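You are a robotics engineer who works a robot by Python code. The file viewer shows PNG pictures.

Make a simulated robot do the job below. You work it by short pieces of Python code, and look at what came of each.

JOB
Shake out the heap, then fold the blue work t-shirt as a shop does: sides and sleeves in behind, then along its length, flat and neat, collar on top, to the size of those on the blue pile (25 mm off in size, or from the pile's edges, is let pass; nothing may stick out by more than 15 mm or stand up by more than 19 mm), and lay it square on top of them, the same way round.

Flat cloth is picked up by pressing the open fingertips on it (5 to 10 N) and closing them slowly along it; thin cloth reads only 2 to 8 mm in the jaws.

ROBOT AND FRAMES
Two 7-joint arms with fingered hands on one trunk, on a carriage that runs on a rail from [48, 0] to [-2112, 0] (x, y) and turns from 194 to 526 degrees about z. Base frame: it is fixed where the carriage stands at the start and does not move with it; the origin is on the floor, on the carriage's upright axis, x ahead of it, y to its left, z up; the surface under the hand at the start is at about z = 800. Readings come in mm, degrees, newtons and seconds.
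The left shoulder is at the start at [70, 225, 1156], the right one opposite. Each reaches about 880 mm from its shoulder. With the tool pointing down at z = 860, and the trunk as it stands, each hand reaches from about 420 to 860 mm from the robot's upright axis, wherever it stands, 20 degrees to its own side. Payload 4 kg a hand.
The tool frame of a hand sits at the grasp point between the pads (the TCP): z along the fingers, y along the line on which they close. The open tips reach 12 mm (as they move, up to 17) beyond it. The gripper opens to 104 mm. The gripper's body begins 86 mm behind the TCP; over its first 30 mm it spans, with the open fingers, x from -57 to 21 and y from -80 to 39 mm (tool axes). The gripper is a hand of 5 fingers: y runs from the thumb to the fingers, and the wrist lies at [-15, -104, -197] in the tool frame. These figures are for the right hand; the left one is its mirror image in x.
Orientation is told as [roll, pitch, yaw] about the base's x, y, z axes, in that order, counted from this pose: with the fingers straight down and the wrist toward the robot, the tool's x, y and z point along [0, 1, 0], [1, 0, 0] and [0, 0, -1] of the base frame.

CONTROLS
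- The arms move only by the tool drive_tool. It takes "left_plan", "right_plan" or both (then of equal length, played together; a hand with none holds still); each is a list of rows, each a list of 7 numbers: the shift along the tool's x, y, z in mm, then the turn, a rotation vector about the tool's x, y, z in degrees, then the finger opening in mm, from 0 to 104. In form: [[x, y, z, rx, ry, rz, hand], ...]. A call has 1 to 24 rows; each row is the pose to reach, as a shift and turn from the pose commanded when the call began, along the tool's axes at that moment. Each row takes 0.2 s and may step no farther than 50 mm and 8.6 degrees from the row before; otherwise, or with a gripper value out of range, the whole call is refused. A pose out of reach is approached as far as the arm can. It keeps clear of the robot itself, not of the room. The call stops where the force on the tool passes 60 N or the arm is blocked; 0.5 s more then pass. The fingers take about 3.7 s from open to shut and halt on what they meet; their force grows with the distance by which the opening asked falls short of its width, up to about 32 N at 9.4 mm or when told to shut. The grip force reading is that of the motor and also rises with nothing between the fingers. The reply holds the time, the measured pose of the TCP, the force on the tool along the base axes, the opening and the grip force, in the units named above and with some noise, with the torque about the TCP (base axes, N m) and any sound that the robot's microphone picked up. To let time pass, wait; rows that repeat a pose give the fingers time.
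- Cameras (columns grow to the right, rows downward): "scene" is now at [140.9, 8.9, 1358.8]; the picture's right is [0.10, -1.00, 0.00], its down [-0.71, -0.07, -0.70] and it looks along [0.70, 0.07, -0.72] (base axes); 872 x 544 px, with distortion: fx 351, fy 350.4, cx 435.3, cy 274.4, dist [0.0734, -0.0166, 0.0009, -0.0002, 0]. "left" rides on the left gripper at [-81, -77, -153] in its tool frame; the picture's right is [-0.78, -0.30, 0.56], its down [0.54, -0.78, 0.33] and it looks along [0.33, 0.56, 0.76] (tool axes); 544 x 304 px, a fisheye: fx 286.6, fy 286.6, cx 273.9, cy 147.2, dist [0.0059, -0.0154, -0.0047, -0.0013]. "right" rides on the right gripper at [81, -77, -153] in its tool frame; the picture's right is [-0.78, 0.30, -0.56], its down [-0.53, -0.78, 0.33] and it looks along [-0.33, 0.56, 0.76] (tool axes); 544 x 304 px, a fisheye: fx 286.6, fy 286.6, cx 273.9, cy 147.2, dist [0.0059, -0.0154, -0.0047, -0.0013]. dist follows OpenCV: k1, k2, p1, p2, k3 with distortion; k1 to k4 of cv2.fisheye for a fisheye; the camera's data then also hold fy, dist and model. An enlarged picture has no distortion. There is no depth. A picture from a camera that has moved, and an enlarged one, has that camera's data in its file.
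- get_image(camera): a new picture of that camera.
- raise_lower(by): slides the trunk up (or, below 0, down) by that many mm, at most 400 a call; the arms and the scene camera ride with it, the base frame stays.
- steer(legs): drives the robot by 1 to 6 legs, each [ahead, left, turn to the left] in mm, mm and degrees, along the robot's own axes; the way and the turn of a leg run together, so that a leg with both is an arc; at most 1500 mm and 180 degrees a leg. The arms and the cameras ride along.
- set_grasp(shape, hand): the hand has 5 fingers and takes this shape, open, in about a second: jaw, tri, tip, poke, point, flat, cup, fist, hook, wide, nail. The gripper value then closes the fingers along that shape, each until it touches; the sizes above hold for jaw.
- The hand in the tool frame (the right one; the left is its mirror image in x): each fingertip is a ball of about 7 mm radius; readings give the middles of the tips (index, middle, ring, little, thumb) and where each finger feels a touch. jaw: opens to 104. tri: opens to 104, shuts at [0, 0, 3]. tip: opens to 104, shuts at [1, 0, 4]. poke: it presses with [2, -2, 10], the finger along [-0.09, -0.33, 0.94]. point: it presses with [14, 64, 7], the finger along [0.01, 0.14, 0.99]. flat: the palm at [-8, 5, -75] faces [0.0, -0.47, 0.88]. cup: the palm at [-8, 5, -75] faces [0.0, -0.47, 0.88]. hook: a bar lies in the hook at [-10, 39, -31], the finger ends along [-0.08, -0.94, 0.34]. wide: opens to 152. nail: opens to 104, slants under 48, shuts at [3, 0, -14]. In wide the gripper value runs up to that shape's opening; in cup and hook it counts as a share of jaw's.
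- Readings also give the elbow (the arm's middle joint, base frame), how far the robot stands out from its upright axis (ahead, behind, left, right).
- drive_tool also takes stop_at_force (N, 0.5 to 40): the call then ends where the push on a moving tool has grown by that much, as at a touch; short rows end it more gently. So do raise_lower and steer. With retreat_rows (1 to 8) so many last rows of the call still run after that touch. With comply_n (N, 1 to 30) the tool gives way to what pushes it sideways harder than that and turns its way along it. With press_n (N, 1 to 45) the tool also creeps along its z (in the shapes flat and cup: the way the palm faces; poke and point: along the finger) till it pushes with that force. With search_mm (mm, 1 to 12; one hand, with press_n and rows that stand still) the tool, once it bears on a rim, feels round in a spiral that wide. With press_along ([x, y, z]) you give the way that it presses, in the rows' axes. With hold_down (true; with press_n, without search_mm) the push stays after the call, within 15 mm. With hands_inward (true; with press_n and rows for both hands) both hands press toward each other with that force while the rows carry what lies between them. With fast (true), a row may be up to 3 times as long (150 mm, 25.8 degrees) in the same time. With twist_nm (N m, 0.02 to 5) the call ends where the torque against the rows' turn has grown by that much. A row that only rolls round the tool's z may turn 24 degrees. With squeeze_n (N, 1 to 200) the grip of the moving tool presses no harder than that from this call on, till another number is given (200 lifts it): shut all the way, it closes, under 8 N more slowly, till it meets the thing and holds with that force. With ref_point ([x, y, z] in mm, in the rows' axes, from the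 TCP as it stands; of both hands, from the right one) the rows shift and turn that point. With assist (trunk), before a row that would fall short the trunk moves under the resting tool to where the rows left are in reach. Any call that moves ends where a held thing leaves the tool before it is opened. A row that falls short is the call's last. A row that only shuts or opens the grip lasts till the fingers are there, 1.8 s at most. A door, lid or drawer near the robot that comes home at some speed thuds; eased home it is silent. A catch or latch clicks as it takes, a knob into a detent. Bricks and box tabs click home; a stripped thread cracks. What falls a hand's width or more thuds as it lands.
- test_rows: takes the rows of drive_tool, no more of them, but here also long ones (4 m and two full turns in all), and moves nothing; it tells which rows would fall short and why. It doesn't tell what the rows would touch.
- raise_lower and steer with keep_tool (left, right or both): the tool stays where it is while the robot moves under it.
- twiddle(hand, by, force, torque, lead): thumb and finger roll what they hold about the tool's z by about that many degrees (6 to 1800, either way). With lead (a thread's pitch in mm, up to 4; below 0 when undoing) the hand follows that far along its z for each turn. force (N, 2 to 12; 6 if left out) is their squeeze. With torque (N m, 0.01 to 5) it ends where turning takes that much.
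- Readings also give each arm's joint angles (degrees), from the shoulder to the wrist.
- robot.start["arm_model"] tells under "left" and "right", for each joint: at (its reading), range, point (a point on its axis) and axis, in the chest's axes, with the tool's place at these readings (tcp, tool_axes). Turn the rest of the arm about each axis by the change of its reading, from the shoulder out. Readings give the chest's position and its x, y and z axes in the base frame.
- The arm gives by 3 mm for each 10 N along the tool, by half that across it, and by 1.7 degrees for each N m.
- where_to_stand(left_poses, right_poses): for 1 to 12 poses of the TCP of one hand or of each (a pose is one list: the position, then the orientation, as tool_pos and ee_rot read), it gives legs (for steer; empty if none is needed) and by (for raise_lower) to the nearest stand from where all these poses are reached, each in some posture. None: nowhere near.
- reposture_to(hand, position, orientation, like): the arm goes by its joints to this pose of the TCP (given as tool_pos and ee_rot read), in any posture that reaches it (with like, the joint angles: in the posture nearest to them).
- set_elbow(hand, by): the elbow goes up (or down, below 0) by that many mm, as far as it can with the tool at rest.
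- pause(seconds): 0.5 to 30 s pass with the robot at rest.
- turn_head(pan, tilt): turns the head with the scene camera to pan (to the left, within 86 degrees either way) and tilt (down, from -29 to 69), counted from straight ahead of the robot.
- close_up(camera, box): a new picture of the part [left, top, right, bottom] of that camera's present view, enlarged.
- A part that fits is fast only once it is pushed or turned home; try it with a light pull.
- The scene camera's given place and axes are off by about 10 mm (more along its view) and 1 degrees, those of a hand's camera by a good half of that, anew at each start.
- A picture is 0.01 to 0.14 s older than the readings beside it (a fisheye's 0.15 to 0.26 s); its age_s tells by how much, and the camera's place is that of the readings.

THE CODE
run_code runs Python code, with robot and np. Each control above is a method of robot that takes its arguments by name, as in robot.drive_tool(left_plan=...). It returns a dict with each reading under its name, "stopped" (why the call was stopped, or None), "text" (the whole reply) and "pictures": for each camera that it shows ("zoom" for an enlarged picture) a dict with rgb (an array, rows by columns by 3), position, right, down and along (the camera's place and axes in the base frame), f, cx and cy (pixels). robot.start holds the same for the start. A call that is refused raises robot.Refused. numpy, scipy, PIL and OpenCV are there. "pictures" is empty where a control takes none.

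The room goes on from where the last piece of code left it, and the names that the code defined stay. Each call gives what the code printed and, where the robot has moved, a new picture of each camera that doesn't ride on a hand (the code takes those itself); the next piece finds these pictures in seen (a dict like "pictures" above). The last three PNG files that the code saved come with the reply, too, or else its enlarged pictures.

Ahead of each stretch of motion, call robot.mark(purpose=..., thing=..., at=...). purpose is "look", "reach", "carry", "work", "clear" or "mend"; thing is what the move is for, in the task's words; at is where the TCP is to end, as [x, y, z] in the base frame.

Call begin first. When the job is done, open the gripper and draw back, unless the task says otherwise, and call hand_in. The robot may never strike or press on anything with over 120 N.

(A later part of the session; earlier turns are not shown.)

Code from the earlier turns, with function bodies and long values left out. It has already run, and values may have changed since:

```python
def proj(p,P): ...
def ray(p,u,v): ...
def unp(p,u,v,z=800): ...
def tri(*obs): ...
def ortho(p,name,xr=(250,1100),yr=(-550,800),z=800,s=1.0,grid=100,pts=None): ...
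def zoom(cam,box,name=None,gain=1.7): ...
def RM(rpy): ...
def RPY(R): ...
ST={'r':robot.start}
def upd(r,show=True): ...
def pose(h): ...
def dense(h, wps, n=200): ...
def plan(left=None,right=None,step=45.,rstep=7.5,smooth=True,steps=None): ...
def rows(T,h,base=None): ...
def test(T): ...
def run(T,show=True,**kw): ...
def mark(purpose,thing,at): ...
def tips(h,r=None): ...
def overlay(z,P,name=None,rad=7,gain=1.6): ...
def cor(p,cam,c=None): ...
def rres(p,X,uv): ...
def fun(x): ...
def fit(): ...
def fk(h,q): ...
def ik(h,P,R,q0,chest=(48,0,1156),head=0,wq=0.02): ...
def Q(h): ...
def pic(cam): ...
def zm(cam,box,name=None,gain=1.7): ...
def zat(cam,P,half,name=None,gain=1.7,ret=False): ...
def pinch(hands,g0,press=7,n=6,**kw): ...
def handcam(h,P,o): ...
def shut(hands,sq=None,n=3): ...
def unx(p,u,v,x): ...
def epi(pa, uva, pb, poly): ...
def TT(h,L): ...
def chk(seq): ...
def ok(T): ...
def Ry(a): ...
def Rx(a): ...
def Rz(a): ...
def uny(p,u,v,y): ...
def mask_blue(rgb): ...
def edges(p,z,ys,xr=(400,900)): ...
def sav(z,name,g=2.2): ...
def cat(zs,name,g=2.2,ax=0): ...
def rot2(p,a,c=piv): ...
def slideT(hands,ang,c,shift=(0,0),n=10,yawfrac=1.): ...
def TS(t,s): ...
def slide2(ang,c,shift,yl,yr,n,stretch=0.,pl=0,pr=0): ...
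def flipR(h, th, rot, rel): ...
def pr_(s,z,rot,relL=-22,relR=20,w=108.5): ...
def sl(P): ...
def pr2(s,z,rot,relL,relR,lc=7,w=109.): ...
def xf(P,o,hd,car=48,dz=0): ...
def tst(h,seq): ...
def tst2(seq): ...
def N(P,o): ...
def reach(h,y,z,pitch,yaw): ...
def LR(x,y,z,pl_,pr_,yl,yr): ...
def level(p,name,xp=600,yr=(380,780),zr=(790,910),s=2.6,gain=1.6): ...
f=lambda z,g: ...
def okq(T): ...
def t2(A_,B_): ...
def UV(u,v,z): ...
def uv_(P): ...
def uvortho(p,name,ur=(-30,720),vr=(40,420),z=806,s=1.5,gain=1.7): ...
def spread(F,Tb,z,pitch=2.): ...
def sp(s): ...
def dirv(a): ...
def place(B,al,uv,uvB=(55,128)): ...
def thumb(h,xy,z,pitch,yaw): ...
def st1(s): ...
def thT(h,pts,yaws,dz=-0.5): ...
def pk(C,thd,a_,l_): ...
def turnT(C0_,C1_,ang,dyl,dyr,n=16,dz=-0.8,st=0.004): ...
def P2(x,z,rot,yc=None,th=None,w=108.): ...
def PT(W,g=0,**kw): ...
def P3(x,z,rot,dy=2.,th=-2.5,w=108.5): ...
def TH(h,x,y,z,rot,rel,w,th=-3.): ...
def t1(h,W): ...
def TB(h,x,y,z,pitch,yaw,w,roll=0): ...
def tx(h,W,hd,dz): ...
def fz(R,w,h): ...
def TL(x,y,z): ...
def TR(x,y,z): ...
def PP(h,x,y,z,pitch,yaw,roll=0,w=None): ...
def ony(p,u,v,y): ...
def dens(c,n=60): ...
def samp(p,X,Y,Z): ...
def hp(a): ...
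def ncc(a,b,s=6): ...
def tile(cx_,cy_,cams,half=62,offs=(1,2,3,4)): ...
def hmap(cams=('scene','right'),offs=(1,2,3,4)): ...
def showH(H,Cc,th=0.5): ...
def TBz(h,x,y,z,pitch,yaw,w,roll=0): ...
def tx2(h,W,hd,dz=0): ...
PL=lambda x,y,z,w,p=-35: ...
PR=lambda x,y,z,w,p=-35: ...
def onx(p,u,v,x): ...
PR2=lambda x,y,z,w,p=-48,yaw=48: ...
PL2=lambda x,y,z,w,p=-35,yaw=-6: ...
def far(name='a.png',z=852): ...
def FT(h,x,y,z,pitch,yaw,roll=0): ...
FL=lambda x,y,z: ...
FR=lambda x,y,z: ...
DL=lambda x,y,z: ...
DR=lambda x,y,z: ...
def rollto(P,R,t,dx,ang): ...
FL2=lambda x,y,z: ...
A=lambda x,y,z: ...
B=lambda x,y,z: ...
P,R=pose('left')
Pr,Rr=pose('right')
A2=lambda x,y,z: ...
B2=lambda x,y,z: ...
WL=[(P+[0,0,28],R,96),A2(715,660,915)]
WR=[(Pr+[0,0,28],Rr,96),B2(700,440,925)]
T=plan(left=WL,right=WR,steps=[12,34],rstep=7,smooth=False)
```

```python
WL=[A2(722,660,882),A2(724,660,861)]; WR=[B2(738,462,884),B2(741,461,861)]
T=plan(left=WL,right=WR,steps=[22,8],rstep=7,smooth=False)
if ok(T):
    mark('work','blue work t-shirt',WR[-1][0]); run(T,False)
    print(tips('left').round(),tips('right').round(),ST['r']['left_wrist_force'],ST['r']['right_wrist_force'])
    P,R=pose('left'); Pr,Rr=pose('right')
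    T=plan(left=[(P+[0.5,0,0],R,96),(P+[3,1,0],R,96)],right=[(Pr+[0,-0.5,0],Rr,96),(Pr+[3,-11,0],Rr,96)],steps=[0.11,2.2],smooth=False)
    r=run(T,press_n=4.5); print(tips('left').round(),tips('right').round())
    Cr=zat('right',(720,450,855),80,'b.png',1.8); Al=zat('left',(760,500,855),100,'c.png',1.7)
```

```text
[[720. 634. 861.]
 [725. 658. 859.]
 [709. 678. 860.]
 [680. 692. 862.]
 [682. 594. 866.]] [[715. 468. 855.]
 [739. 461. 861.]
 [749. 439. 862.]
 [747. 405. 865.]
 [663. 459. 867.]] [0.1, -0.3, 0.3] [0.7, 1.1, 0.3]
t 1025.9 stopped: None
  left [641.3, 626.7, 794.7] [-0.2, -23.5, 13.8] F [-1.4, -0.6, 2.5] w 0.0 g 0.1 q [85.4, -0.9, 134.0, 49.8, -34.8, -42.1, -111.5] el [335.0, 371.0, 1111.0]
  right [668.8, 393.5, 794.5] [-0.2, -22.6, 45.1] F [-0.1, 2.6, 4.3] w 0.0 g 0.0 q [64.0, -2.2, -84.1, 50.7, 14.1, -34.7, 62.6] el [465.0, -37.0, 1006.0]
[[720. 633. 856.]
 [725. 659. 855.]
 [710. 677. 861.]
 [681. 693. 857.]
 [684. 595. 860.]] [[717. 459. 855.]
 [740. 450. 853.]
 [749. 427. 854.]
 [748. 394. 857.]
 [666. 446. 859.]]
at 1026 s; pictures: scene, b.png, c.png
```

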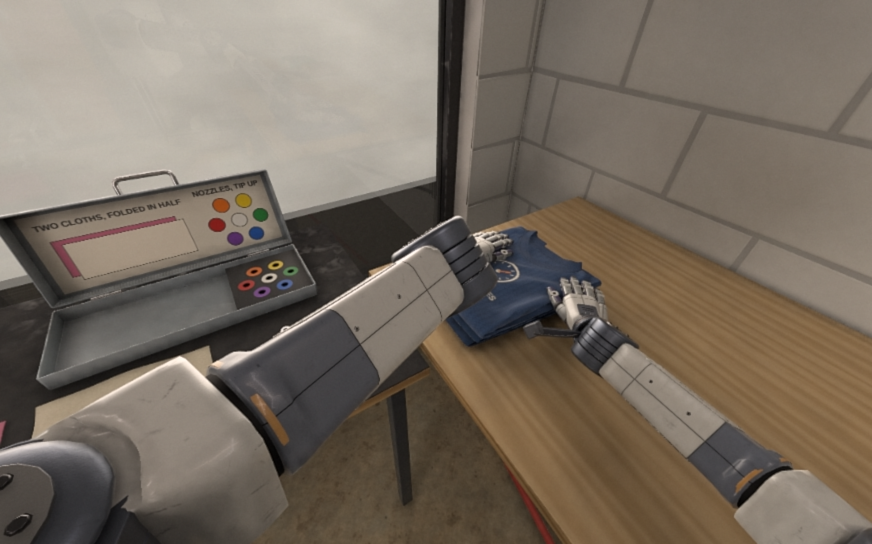

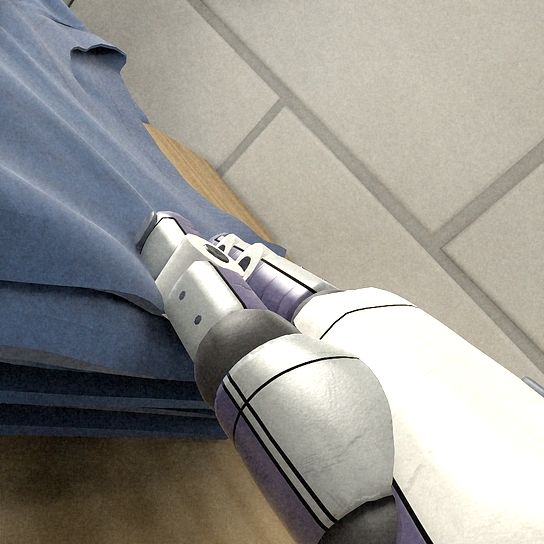

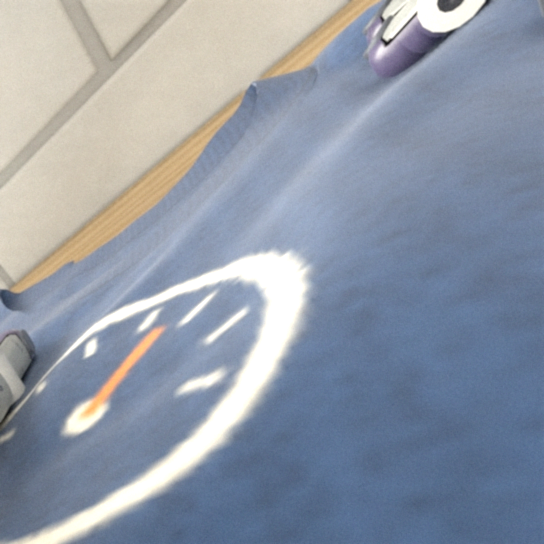

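```python
P,R=pose('left'); Pr,Rr=pose('right')
WL=[(P+[0,0,32],R,96),((500,700,1035),(0,-13,10),96)]
WR=[(Pr+[0,0,32],Rr,96),((620,270,975),(0,-24,62),96)]
T=plan(left=WL,right=WR,steps=[12,42],rstep=7,smooth=False)
if ok(T):
    mark('clear','blue work t-shirt',WL[-1][0]); run(T)
    Zt=zat('scene',(630,560,855),200,'a.png',1.6)
    ortho(Zt,'b.png',xr=(420,860),yr=(380,760),z=854,s=2.2,grid=50)
    Cr=zat('right',(630,540,855),210,'c.png',1.7)
```

```text
t 1029.5 stopped: None
  left [501.8, 700.3, 1033.6] [0.2, -12.6, 10.0] F [0.2, -0.4, -0.5] w 0.0 g 0.0 q [114.8, 2.8, 119.2, 69.7, -72.7, -66.0, -92.3] el [301.0, 384.0, 1284.0]
  right [621.7, 270.4, 973.8] [0.0, -23.4, 61.7] F [0.8, 0.8, -0.6] w 0.0 g 0.0 q [80.0, 29.8, -83.3, 98.0, 44.3, -42.0, 44.2] el [530.0, -210.0, 1100.0]
at 1030 s; pictures: scene, a.png, b.png, c.png
```

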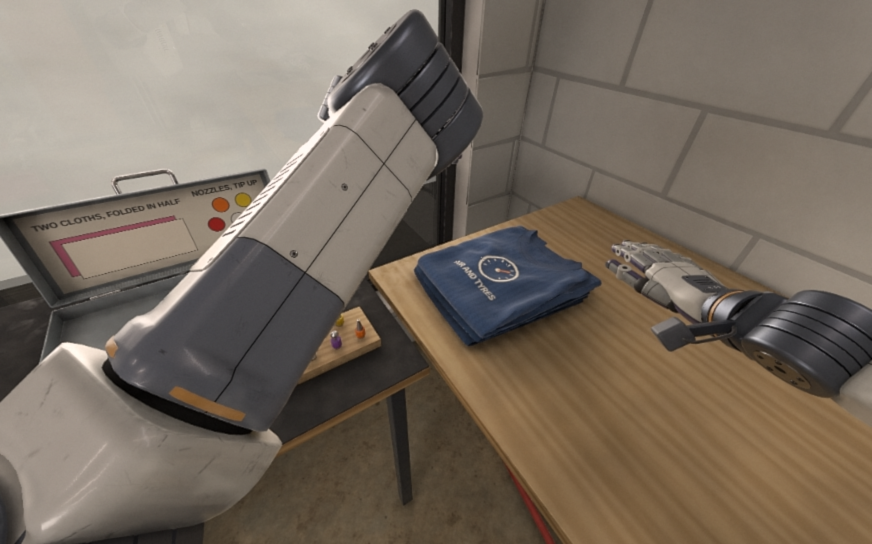

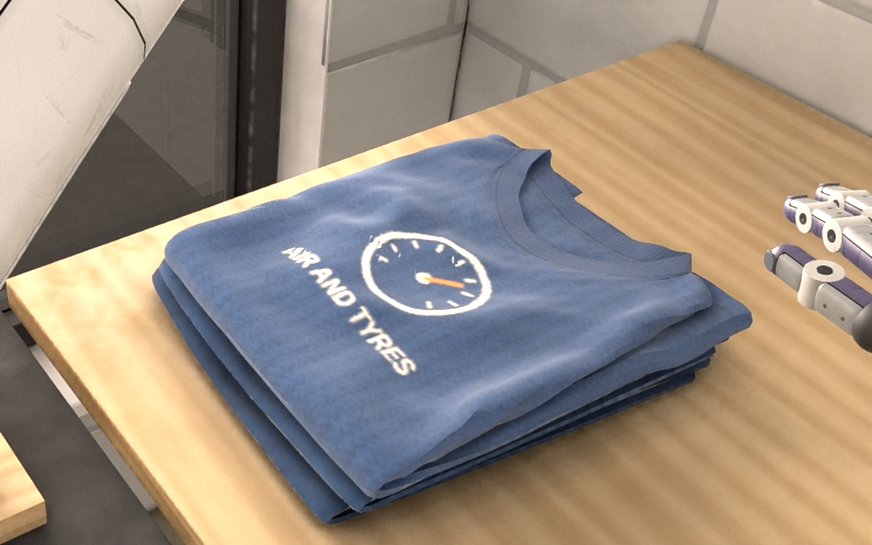

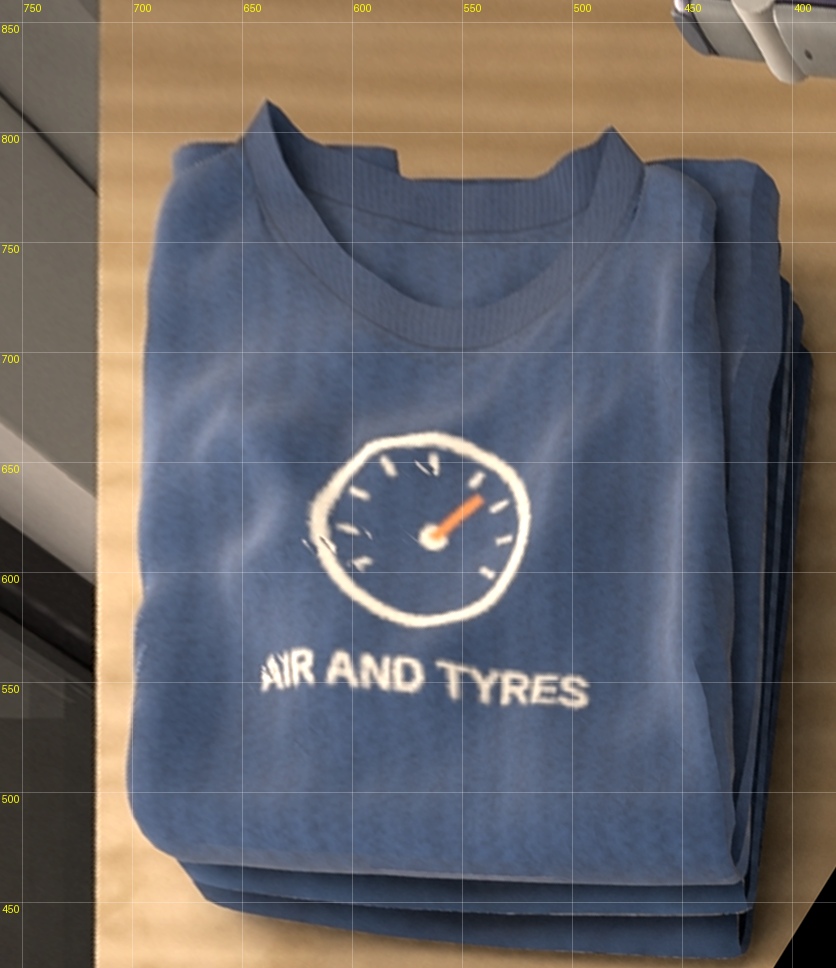

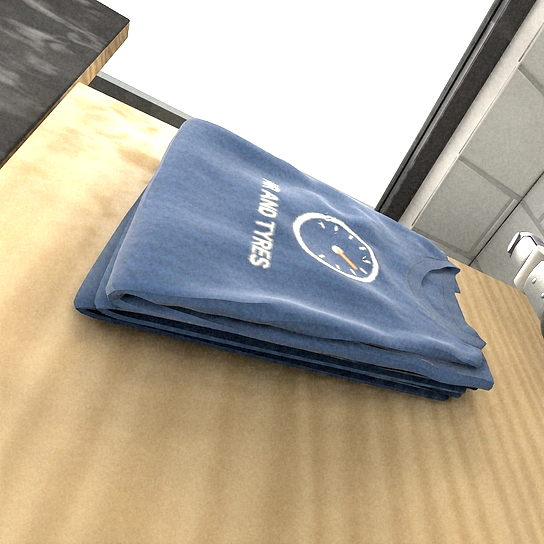

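```python
H,Cc=hmap(offs=(0,1,2,3,4)); showH(H,Cc)
L1=zat('left',(770,560,850),150,'a.png',1.7); S1=zat('scene',(770,550,852),100,'b.png',1.7); L2=zat('left',(500,560,852),170,'c.png',1.7)
```

```text
y 690 675 660 645 630 615 600 585 570 555 540 525 510 495 480 465 450 435
 810   .  46   .   .  59  51  47  51  40  40  47  48  56  55  54  47  54  53
 795   .   .   .  57  59  51  51  47  46  47  48  50  54  55  54  53  55  55
 780   .   .  55  54  56  51  59  64  47  54  53  56  54  54  56  56  58  64
 765  53  54  55  52  52  52  48  47  45  45  67  67  68  52  54  56  59  51
 750  53  55  54  53  52  52  50  46  45  45  45  46  78   .  54  55  57  52
 735   .  55  55  54  53  51  51  49  45  45  47  49  51  53  54  56  59  51
 720   .  55  54  54  54  53  52  50  49  49  48  51  52  54  55  57  61  51
 705   .  54  54  55  55  55  54  51  49  49  50  52  53  55  55  58  61  53
 690   .  55  55  56  56  56  54  50  49  50  51  52  53  55  56  55  60  55
 675   .  58  60  61  60  57  53  51  51  52  53  52  53  56  57  56  59  59
 660   .  59  62  64  64  63  56  56  55  54  52  53  54  58  56  55  57  58
 645   .  60  62  64  65  64  58  58  56  55  53  54  56  59  56  55  58  58
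 630   .  61  61  61  62  62  59  59  55  54  54  56  58  60  56  55  59  58
 615  61  61  59  59  62  64  61  58  55  55  56  58  59  60  56  55  60  62
 600  61  59  59  60  65  65  63  61  57  56  58  60  61  60  56  56  61  64
 585  62  59  59   .  64  65  64  63  60  58  59  60  61  59  56  56  61  65
 570  63  63  59   .   .   .  66  63  61  61  62  60  59  58  55  57  64  69
 555  64  64  59  58  60  66  66  65  64  63  59  58  57  57  56  56  63  68
 540  65  65  58  57  59   .  65  64  63  61  58  58  58  57  56  57  60  68
 525  65  66  59  58  59  61  62  60  59  58  57  58  59  59  58  59  60  66
 510  65  66  60   .  59  60  60  59  57  57  58  59  61  61  60  60  60  64
 495  64  65  63   .  61  62  62  59  59  58  58  60  62  64  63  62  62  62
 480  62   .   .   .   .   .   .  61  60  59  59  60  62   .  63  63  62  61
[851. 858. 864. 866.]
at 1030 s; pictures: a.png, b.png, c.png
```

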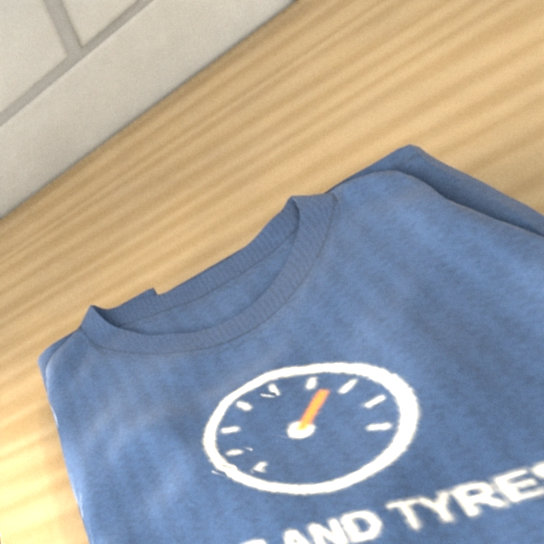

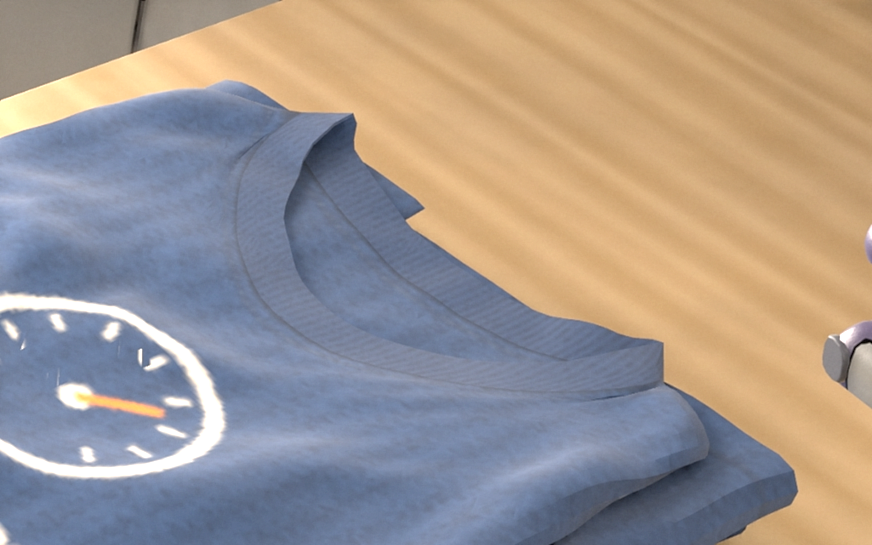

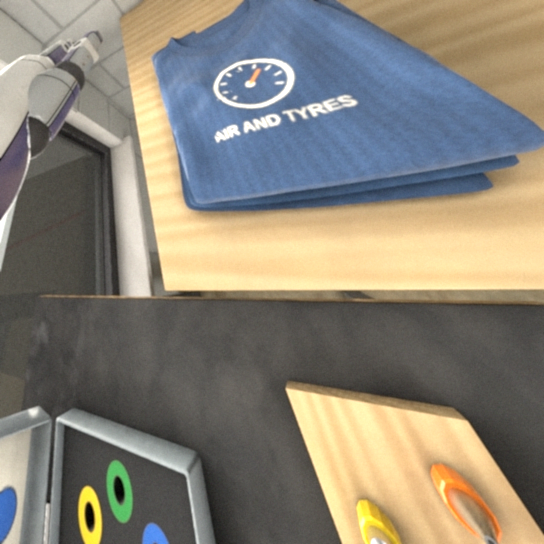

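```python
pts={}
for nm,o in [('tipL',[(S1,353,114),(L1,93,305),(Cr,459,268)]),('tipR',[(S1,663,343),(L1,292,196),(Cr,486,345)]),('hemL',[(S1,228,80),(L1,38,360)]),('flap',[(S1,424,208),(L1,154,288)]),('hemR',[(S1,795,478),(L1,413,145)]),('shR',[(S1,707,440),(L1,392,171)]),('NR',[(Zt,376,492),(Cr,107,293),(L2,543,142)]),('NL',[(Zt,166,252),(Cr,186,121),(L2,196,203)]),('pileNR',[(Zt,364,513),(Cr,97,307),(L2,518,162)]),('hub',[(S1,73,396),(L1,300,430),(Cr,337,251)])]:
    X,e=tri(*o); pts[nm]=X; print(nm,X.round(),e)
a=np.radians(-2.3); Mx=np.array([[np.cos(a),np.sin(a)],[-np.sin(a),np.cos(a)]]); o0=np.array([460,433.])
print({k:(Mx@(v[:2]-o0)).round().tolist() for k,v in pts.items()})
print('pile',[(Mx@(np.array(p)-o0)).round().tolist() for p in ((460,433),(474,696),(780,692),(777,421),(814,620),(811,476))])
S4=zat('scene',(560,445,862),50,'a.png',1.8); R4=zat('right',(560,445,862),60,'b.png',2.2); L4=zat('left',(560,445,862),80,'c.png',1.8)
```

```text
tipL [805. 631. 861.] [1.1, 0.5, 0.7]
tipR [806. 483. 851.] [0.6, 0.7, 0.4]
hemL [805. 695. 840.] [1.1, 1.1]
flap [801. 587. 846.] [0.3, 0.3]
hemR [792. 417. 846.] [0.5, 0.5]
shR [772. 439. 854.] [1.4, 1.4]
NR [467. 428. 849.] [0.2, 2.0, 2.1]
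NL [474. 689. 852.] [1.9, 1.8, 1.5]
pileNR [463. 435. 827.] [2.2, 1.8, 1.3]
hub [615. 562. 854.] [0.9, 0.8, 0.9]
{'tipL': [336.0, 212.0], 'tipR': [343.0, 64.0], 'hemL': [335.0, 275.0], 'flap': [335.0, 167.0], 'hemR': [332.0, -2.0], 'shR': [311.0, 19.0], 'NR': [7.0, -5.0], 'NL': [4.0, 256.0], 'pileNR': [3.0, 2.0], 'hub': [149.0, 135.0]}
pile [[0.0, 0.0], [3.0, 263.0], [309.0, 272.0], [317.0, 1.0], [346.0, 201.0], [349.0, 57.0]]
at 1030 s; pictures: a.png, b.png, c.png
```

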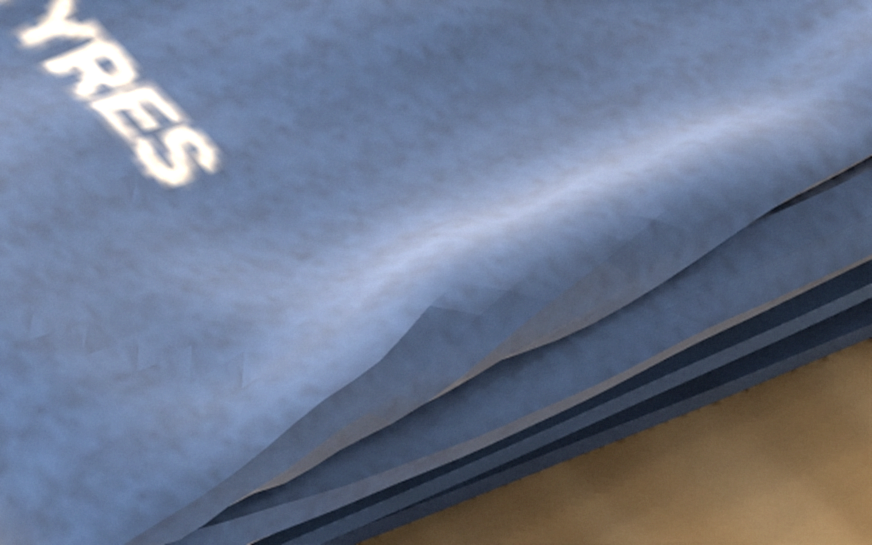

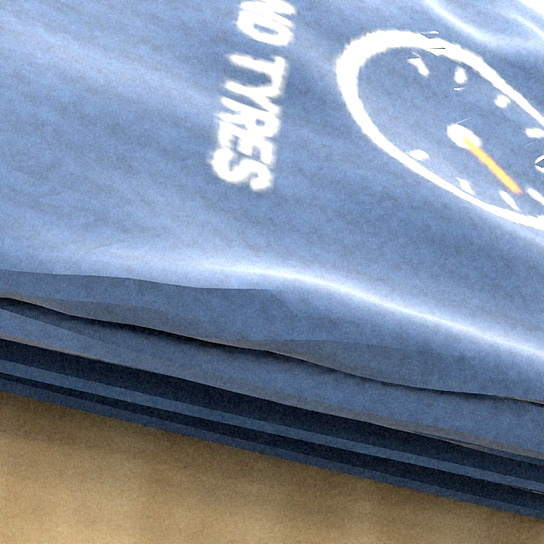

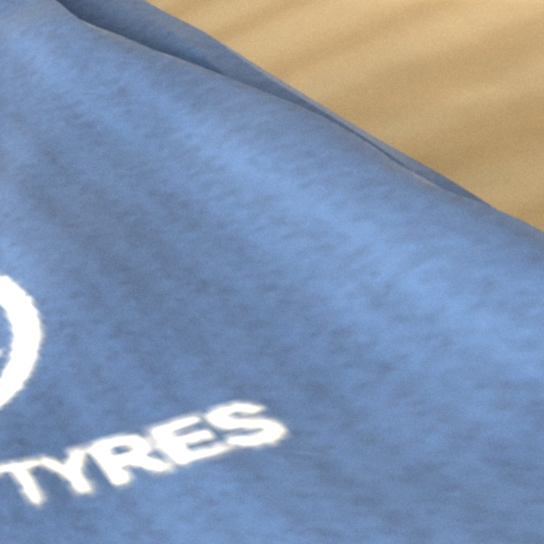

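```python
print(tri((S4,432,306),(R4,272,290)),tri((S4,382,358),(R4,200,288)))
R3=zat('right',(630,690,856),190,'b.png',1.3)
im=R3['rgb'].astype(int); blue=(im[...,2]-im[...,0]>12)&(im[...,2]<200); out=[]
for u in range(100,480,15):
    for v in np.where(blue[:,u])[0]:
        if blue[v:v+12,u].all(): out.append(ony(R3,u,v,683).round().astype(int)[[0,2]].tolist()); break
print(out)
X,Y,Zm,C,off,s=tile(555,462,('scene','right'),half=45,offs=(0,1,2,3,4)); print(off,s); print('y',Y[0,30:76:5]); 
for i in range(5,90,10): print(int(X[i,0]),Zm[i,30:76:5].astype(int)-800,(C[i,30:76:5]*10).astype(int))
```

```text
(array([547.82, 434.56, 868.85]), [0.3, 0.3]) (array([532.46, 429.99, 867.92]), [0.6, 0.6])
[[477, 862], [485, 865], [492, 866], [500, 867], [509, 867], [518, 867], [527, 867], [536, 866], [546, 865], [556, 865], [566, 864], [578, 862], [589, 861], [600, 862], [612, 863], [624, 863], [637, 861], [651, 860], [665, 860], [679, 860], [693, 861], [709, 859], [726, 858], [743, 857], [762, 856], [783, 851]]
1 0.76262647
y [477. 472. 467. 462. 457. 452. 447. 442. 437. 432.]
595 [56 56 56 57 59 61 63 65 65 65] [7 8 8 7 6 6 7 8 8 6]
585 [56 56 56 57 59 61 63 65 66 66] [7 8 8 7 6 6 7 7 6 6]
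575 [56 56 56 57 59 62 64 66 67 52] [7 8 8 7 6 6 6 6 6 6]
565 [56 56 56 57 59 62 65 66 68 68] [8 8 7 6 5 5 6 6 6 6]
555 [55 55 55 56 58 61 64 67 68 68] [7 7 7 6 4 4 5 6 7 7]
545 [55 55 55 56 57 59 64 66 68 68] [7 7 6 5 5 4 4 5 7 8]
535 [56 56 57 58 58 59 61 65 67 67] [7 6 5 5 5 6 5 5 7 8]
525 [58 58 58 59 59 59 61 62 65 66] [6 6 6 7 7 7 6 6 7 8]
515 [59 59 59 60 60 60 61 62 64 65] [6 6 6 7 7 7 7 7 7 8]
at 1030 s; pictures: b.png
```

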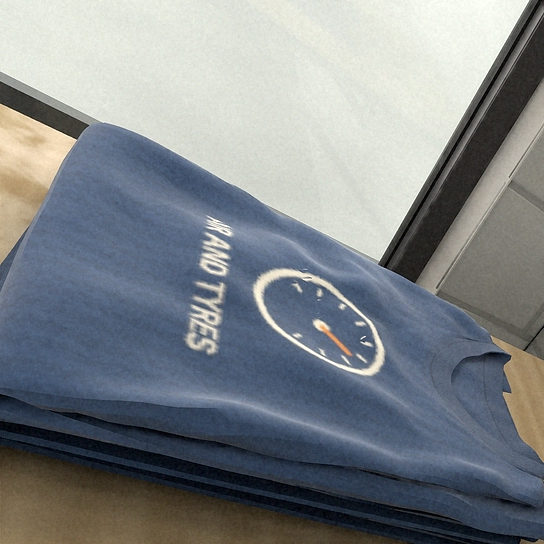

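```python
mark('clear','blue work t-shirt',pose('left')[0])
for h in('left','right'): upd(robot.set_grasp(shape='jaw',hand=h),False)
upd(ST['r']); print(tips('left').round(),tips('right').round())
Zt2=zat('scene',(630,560,855),200,'a.png',1.6)
print('change',np.abs(Zt2['rgb'][130:520,150:760].astype(int)-Zt['rgb'][130:520,150:760].astype(int)).mean())
```

```text
t 1031.3 stopped: None
  left [502.3, 700.0, 1033.5] [0.2, -12.6, 10.0] F [0.3, -0.2, -0.2] w 97.2 g 0.1 q [114.8, 2.8, 119.3, 69.7, -72.6, -66.0, -92.3] el [301.0, 384.0, 1284.0]
  right [622.1, 270.3, 973.5] [0.0, -23.3, 61.6] F [1.1, 0.6, -0.7] w 97.4 g 0.1 q [80.0, 29.8, -83.3, 97.9, 44.4, -42.1, 44.1] el [530.0, -209.0, 1100.0]
[[ 559.  705. 1043.]
 [ 557.  721. 1042.]
 [ 554.  738. 1047.]
 [ 545.  751. 1065.]
 [ 446.  690. 1020.]] [[ 643.  323.  996.]
 [ 660.  318.  996.]
 [ 674.  309. 1001.]
 [ 684.  289. 1018.]
 [ 591.  235.  950.]]
change 1.5857363037690906
at 1032 s; pictures: scene, a.png
```

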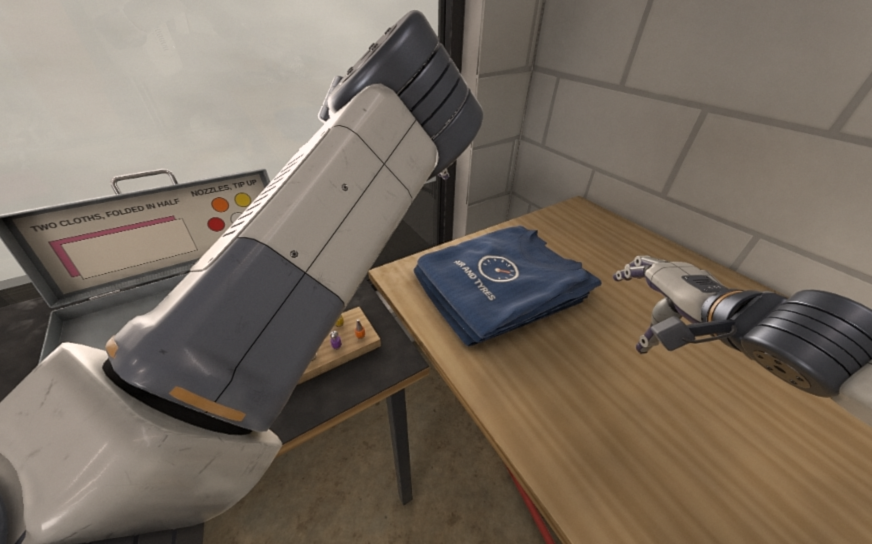

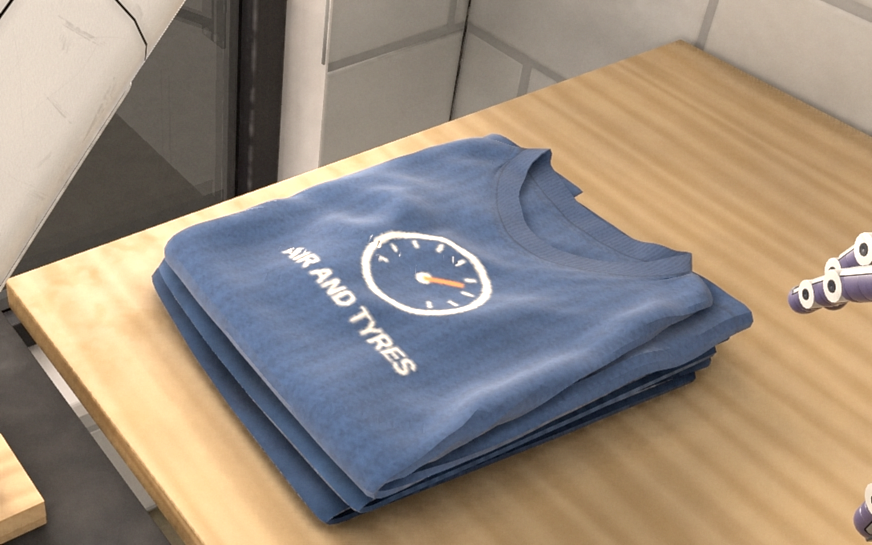

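Request:
hand_in()

```text
Handed in.
```

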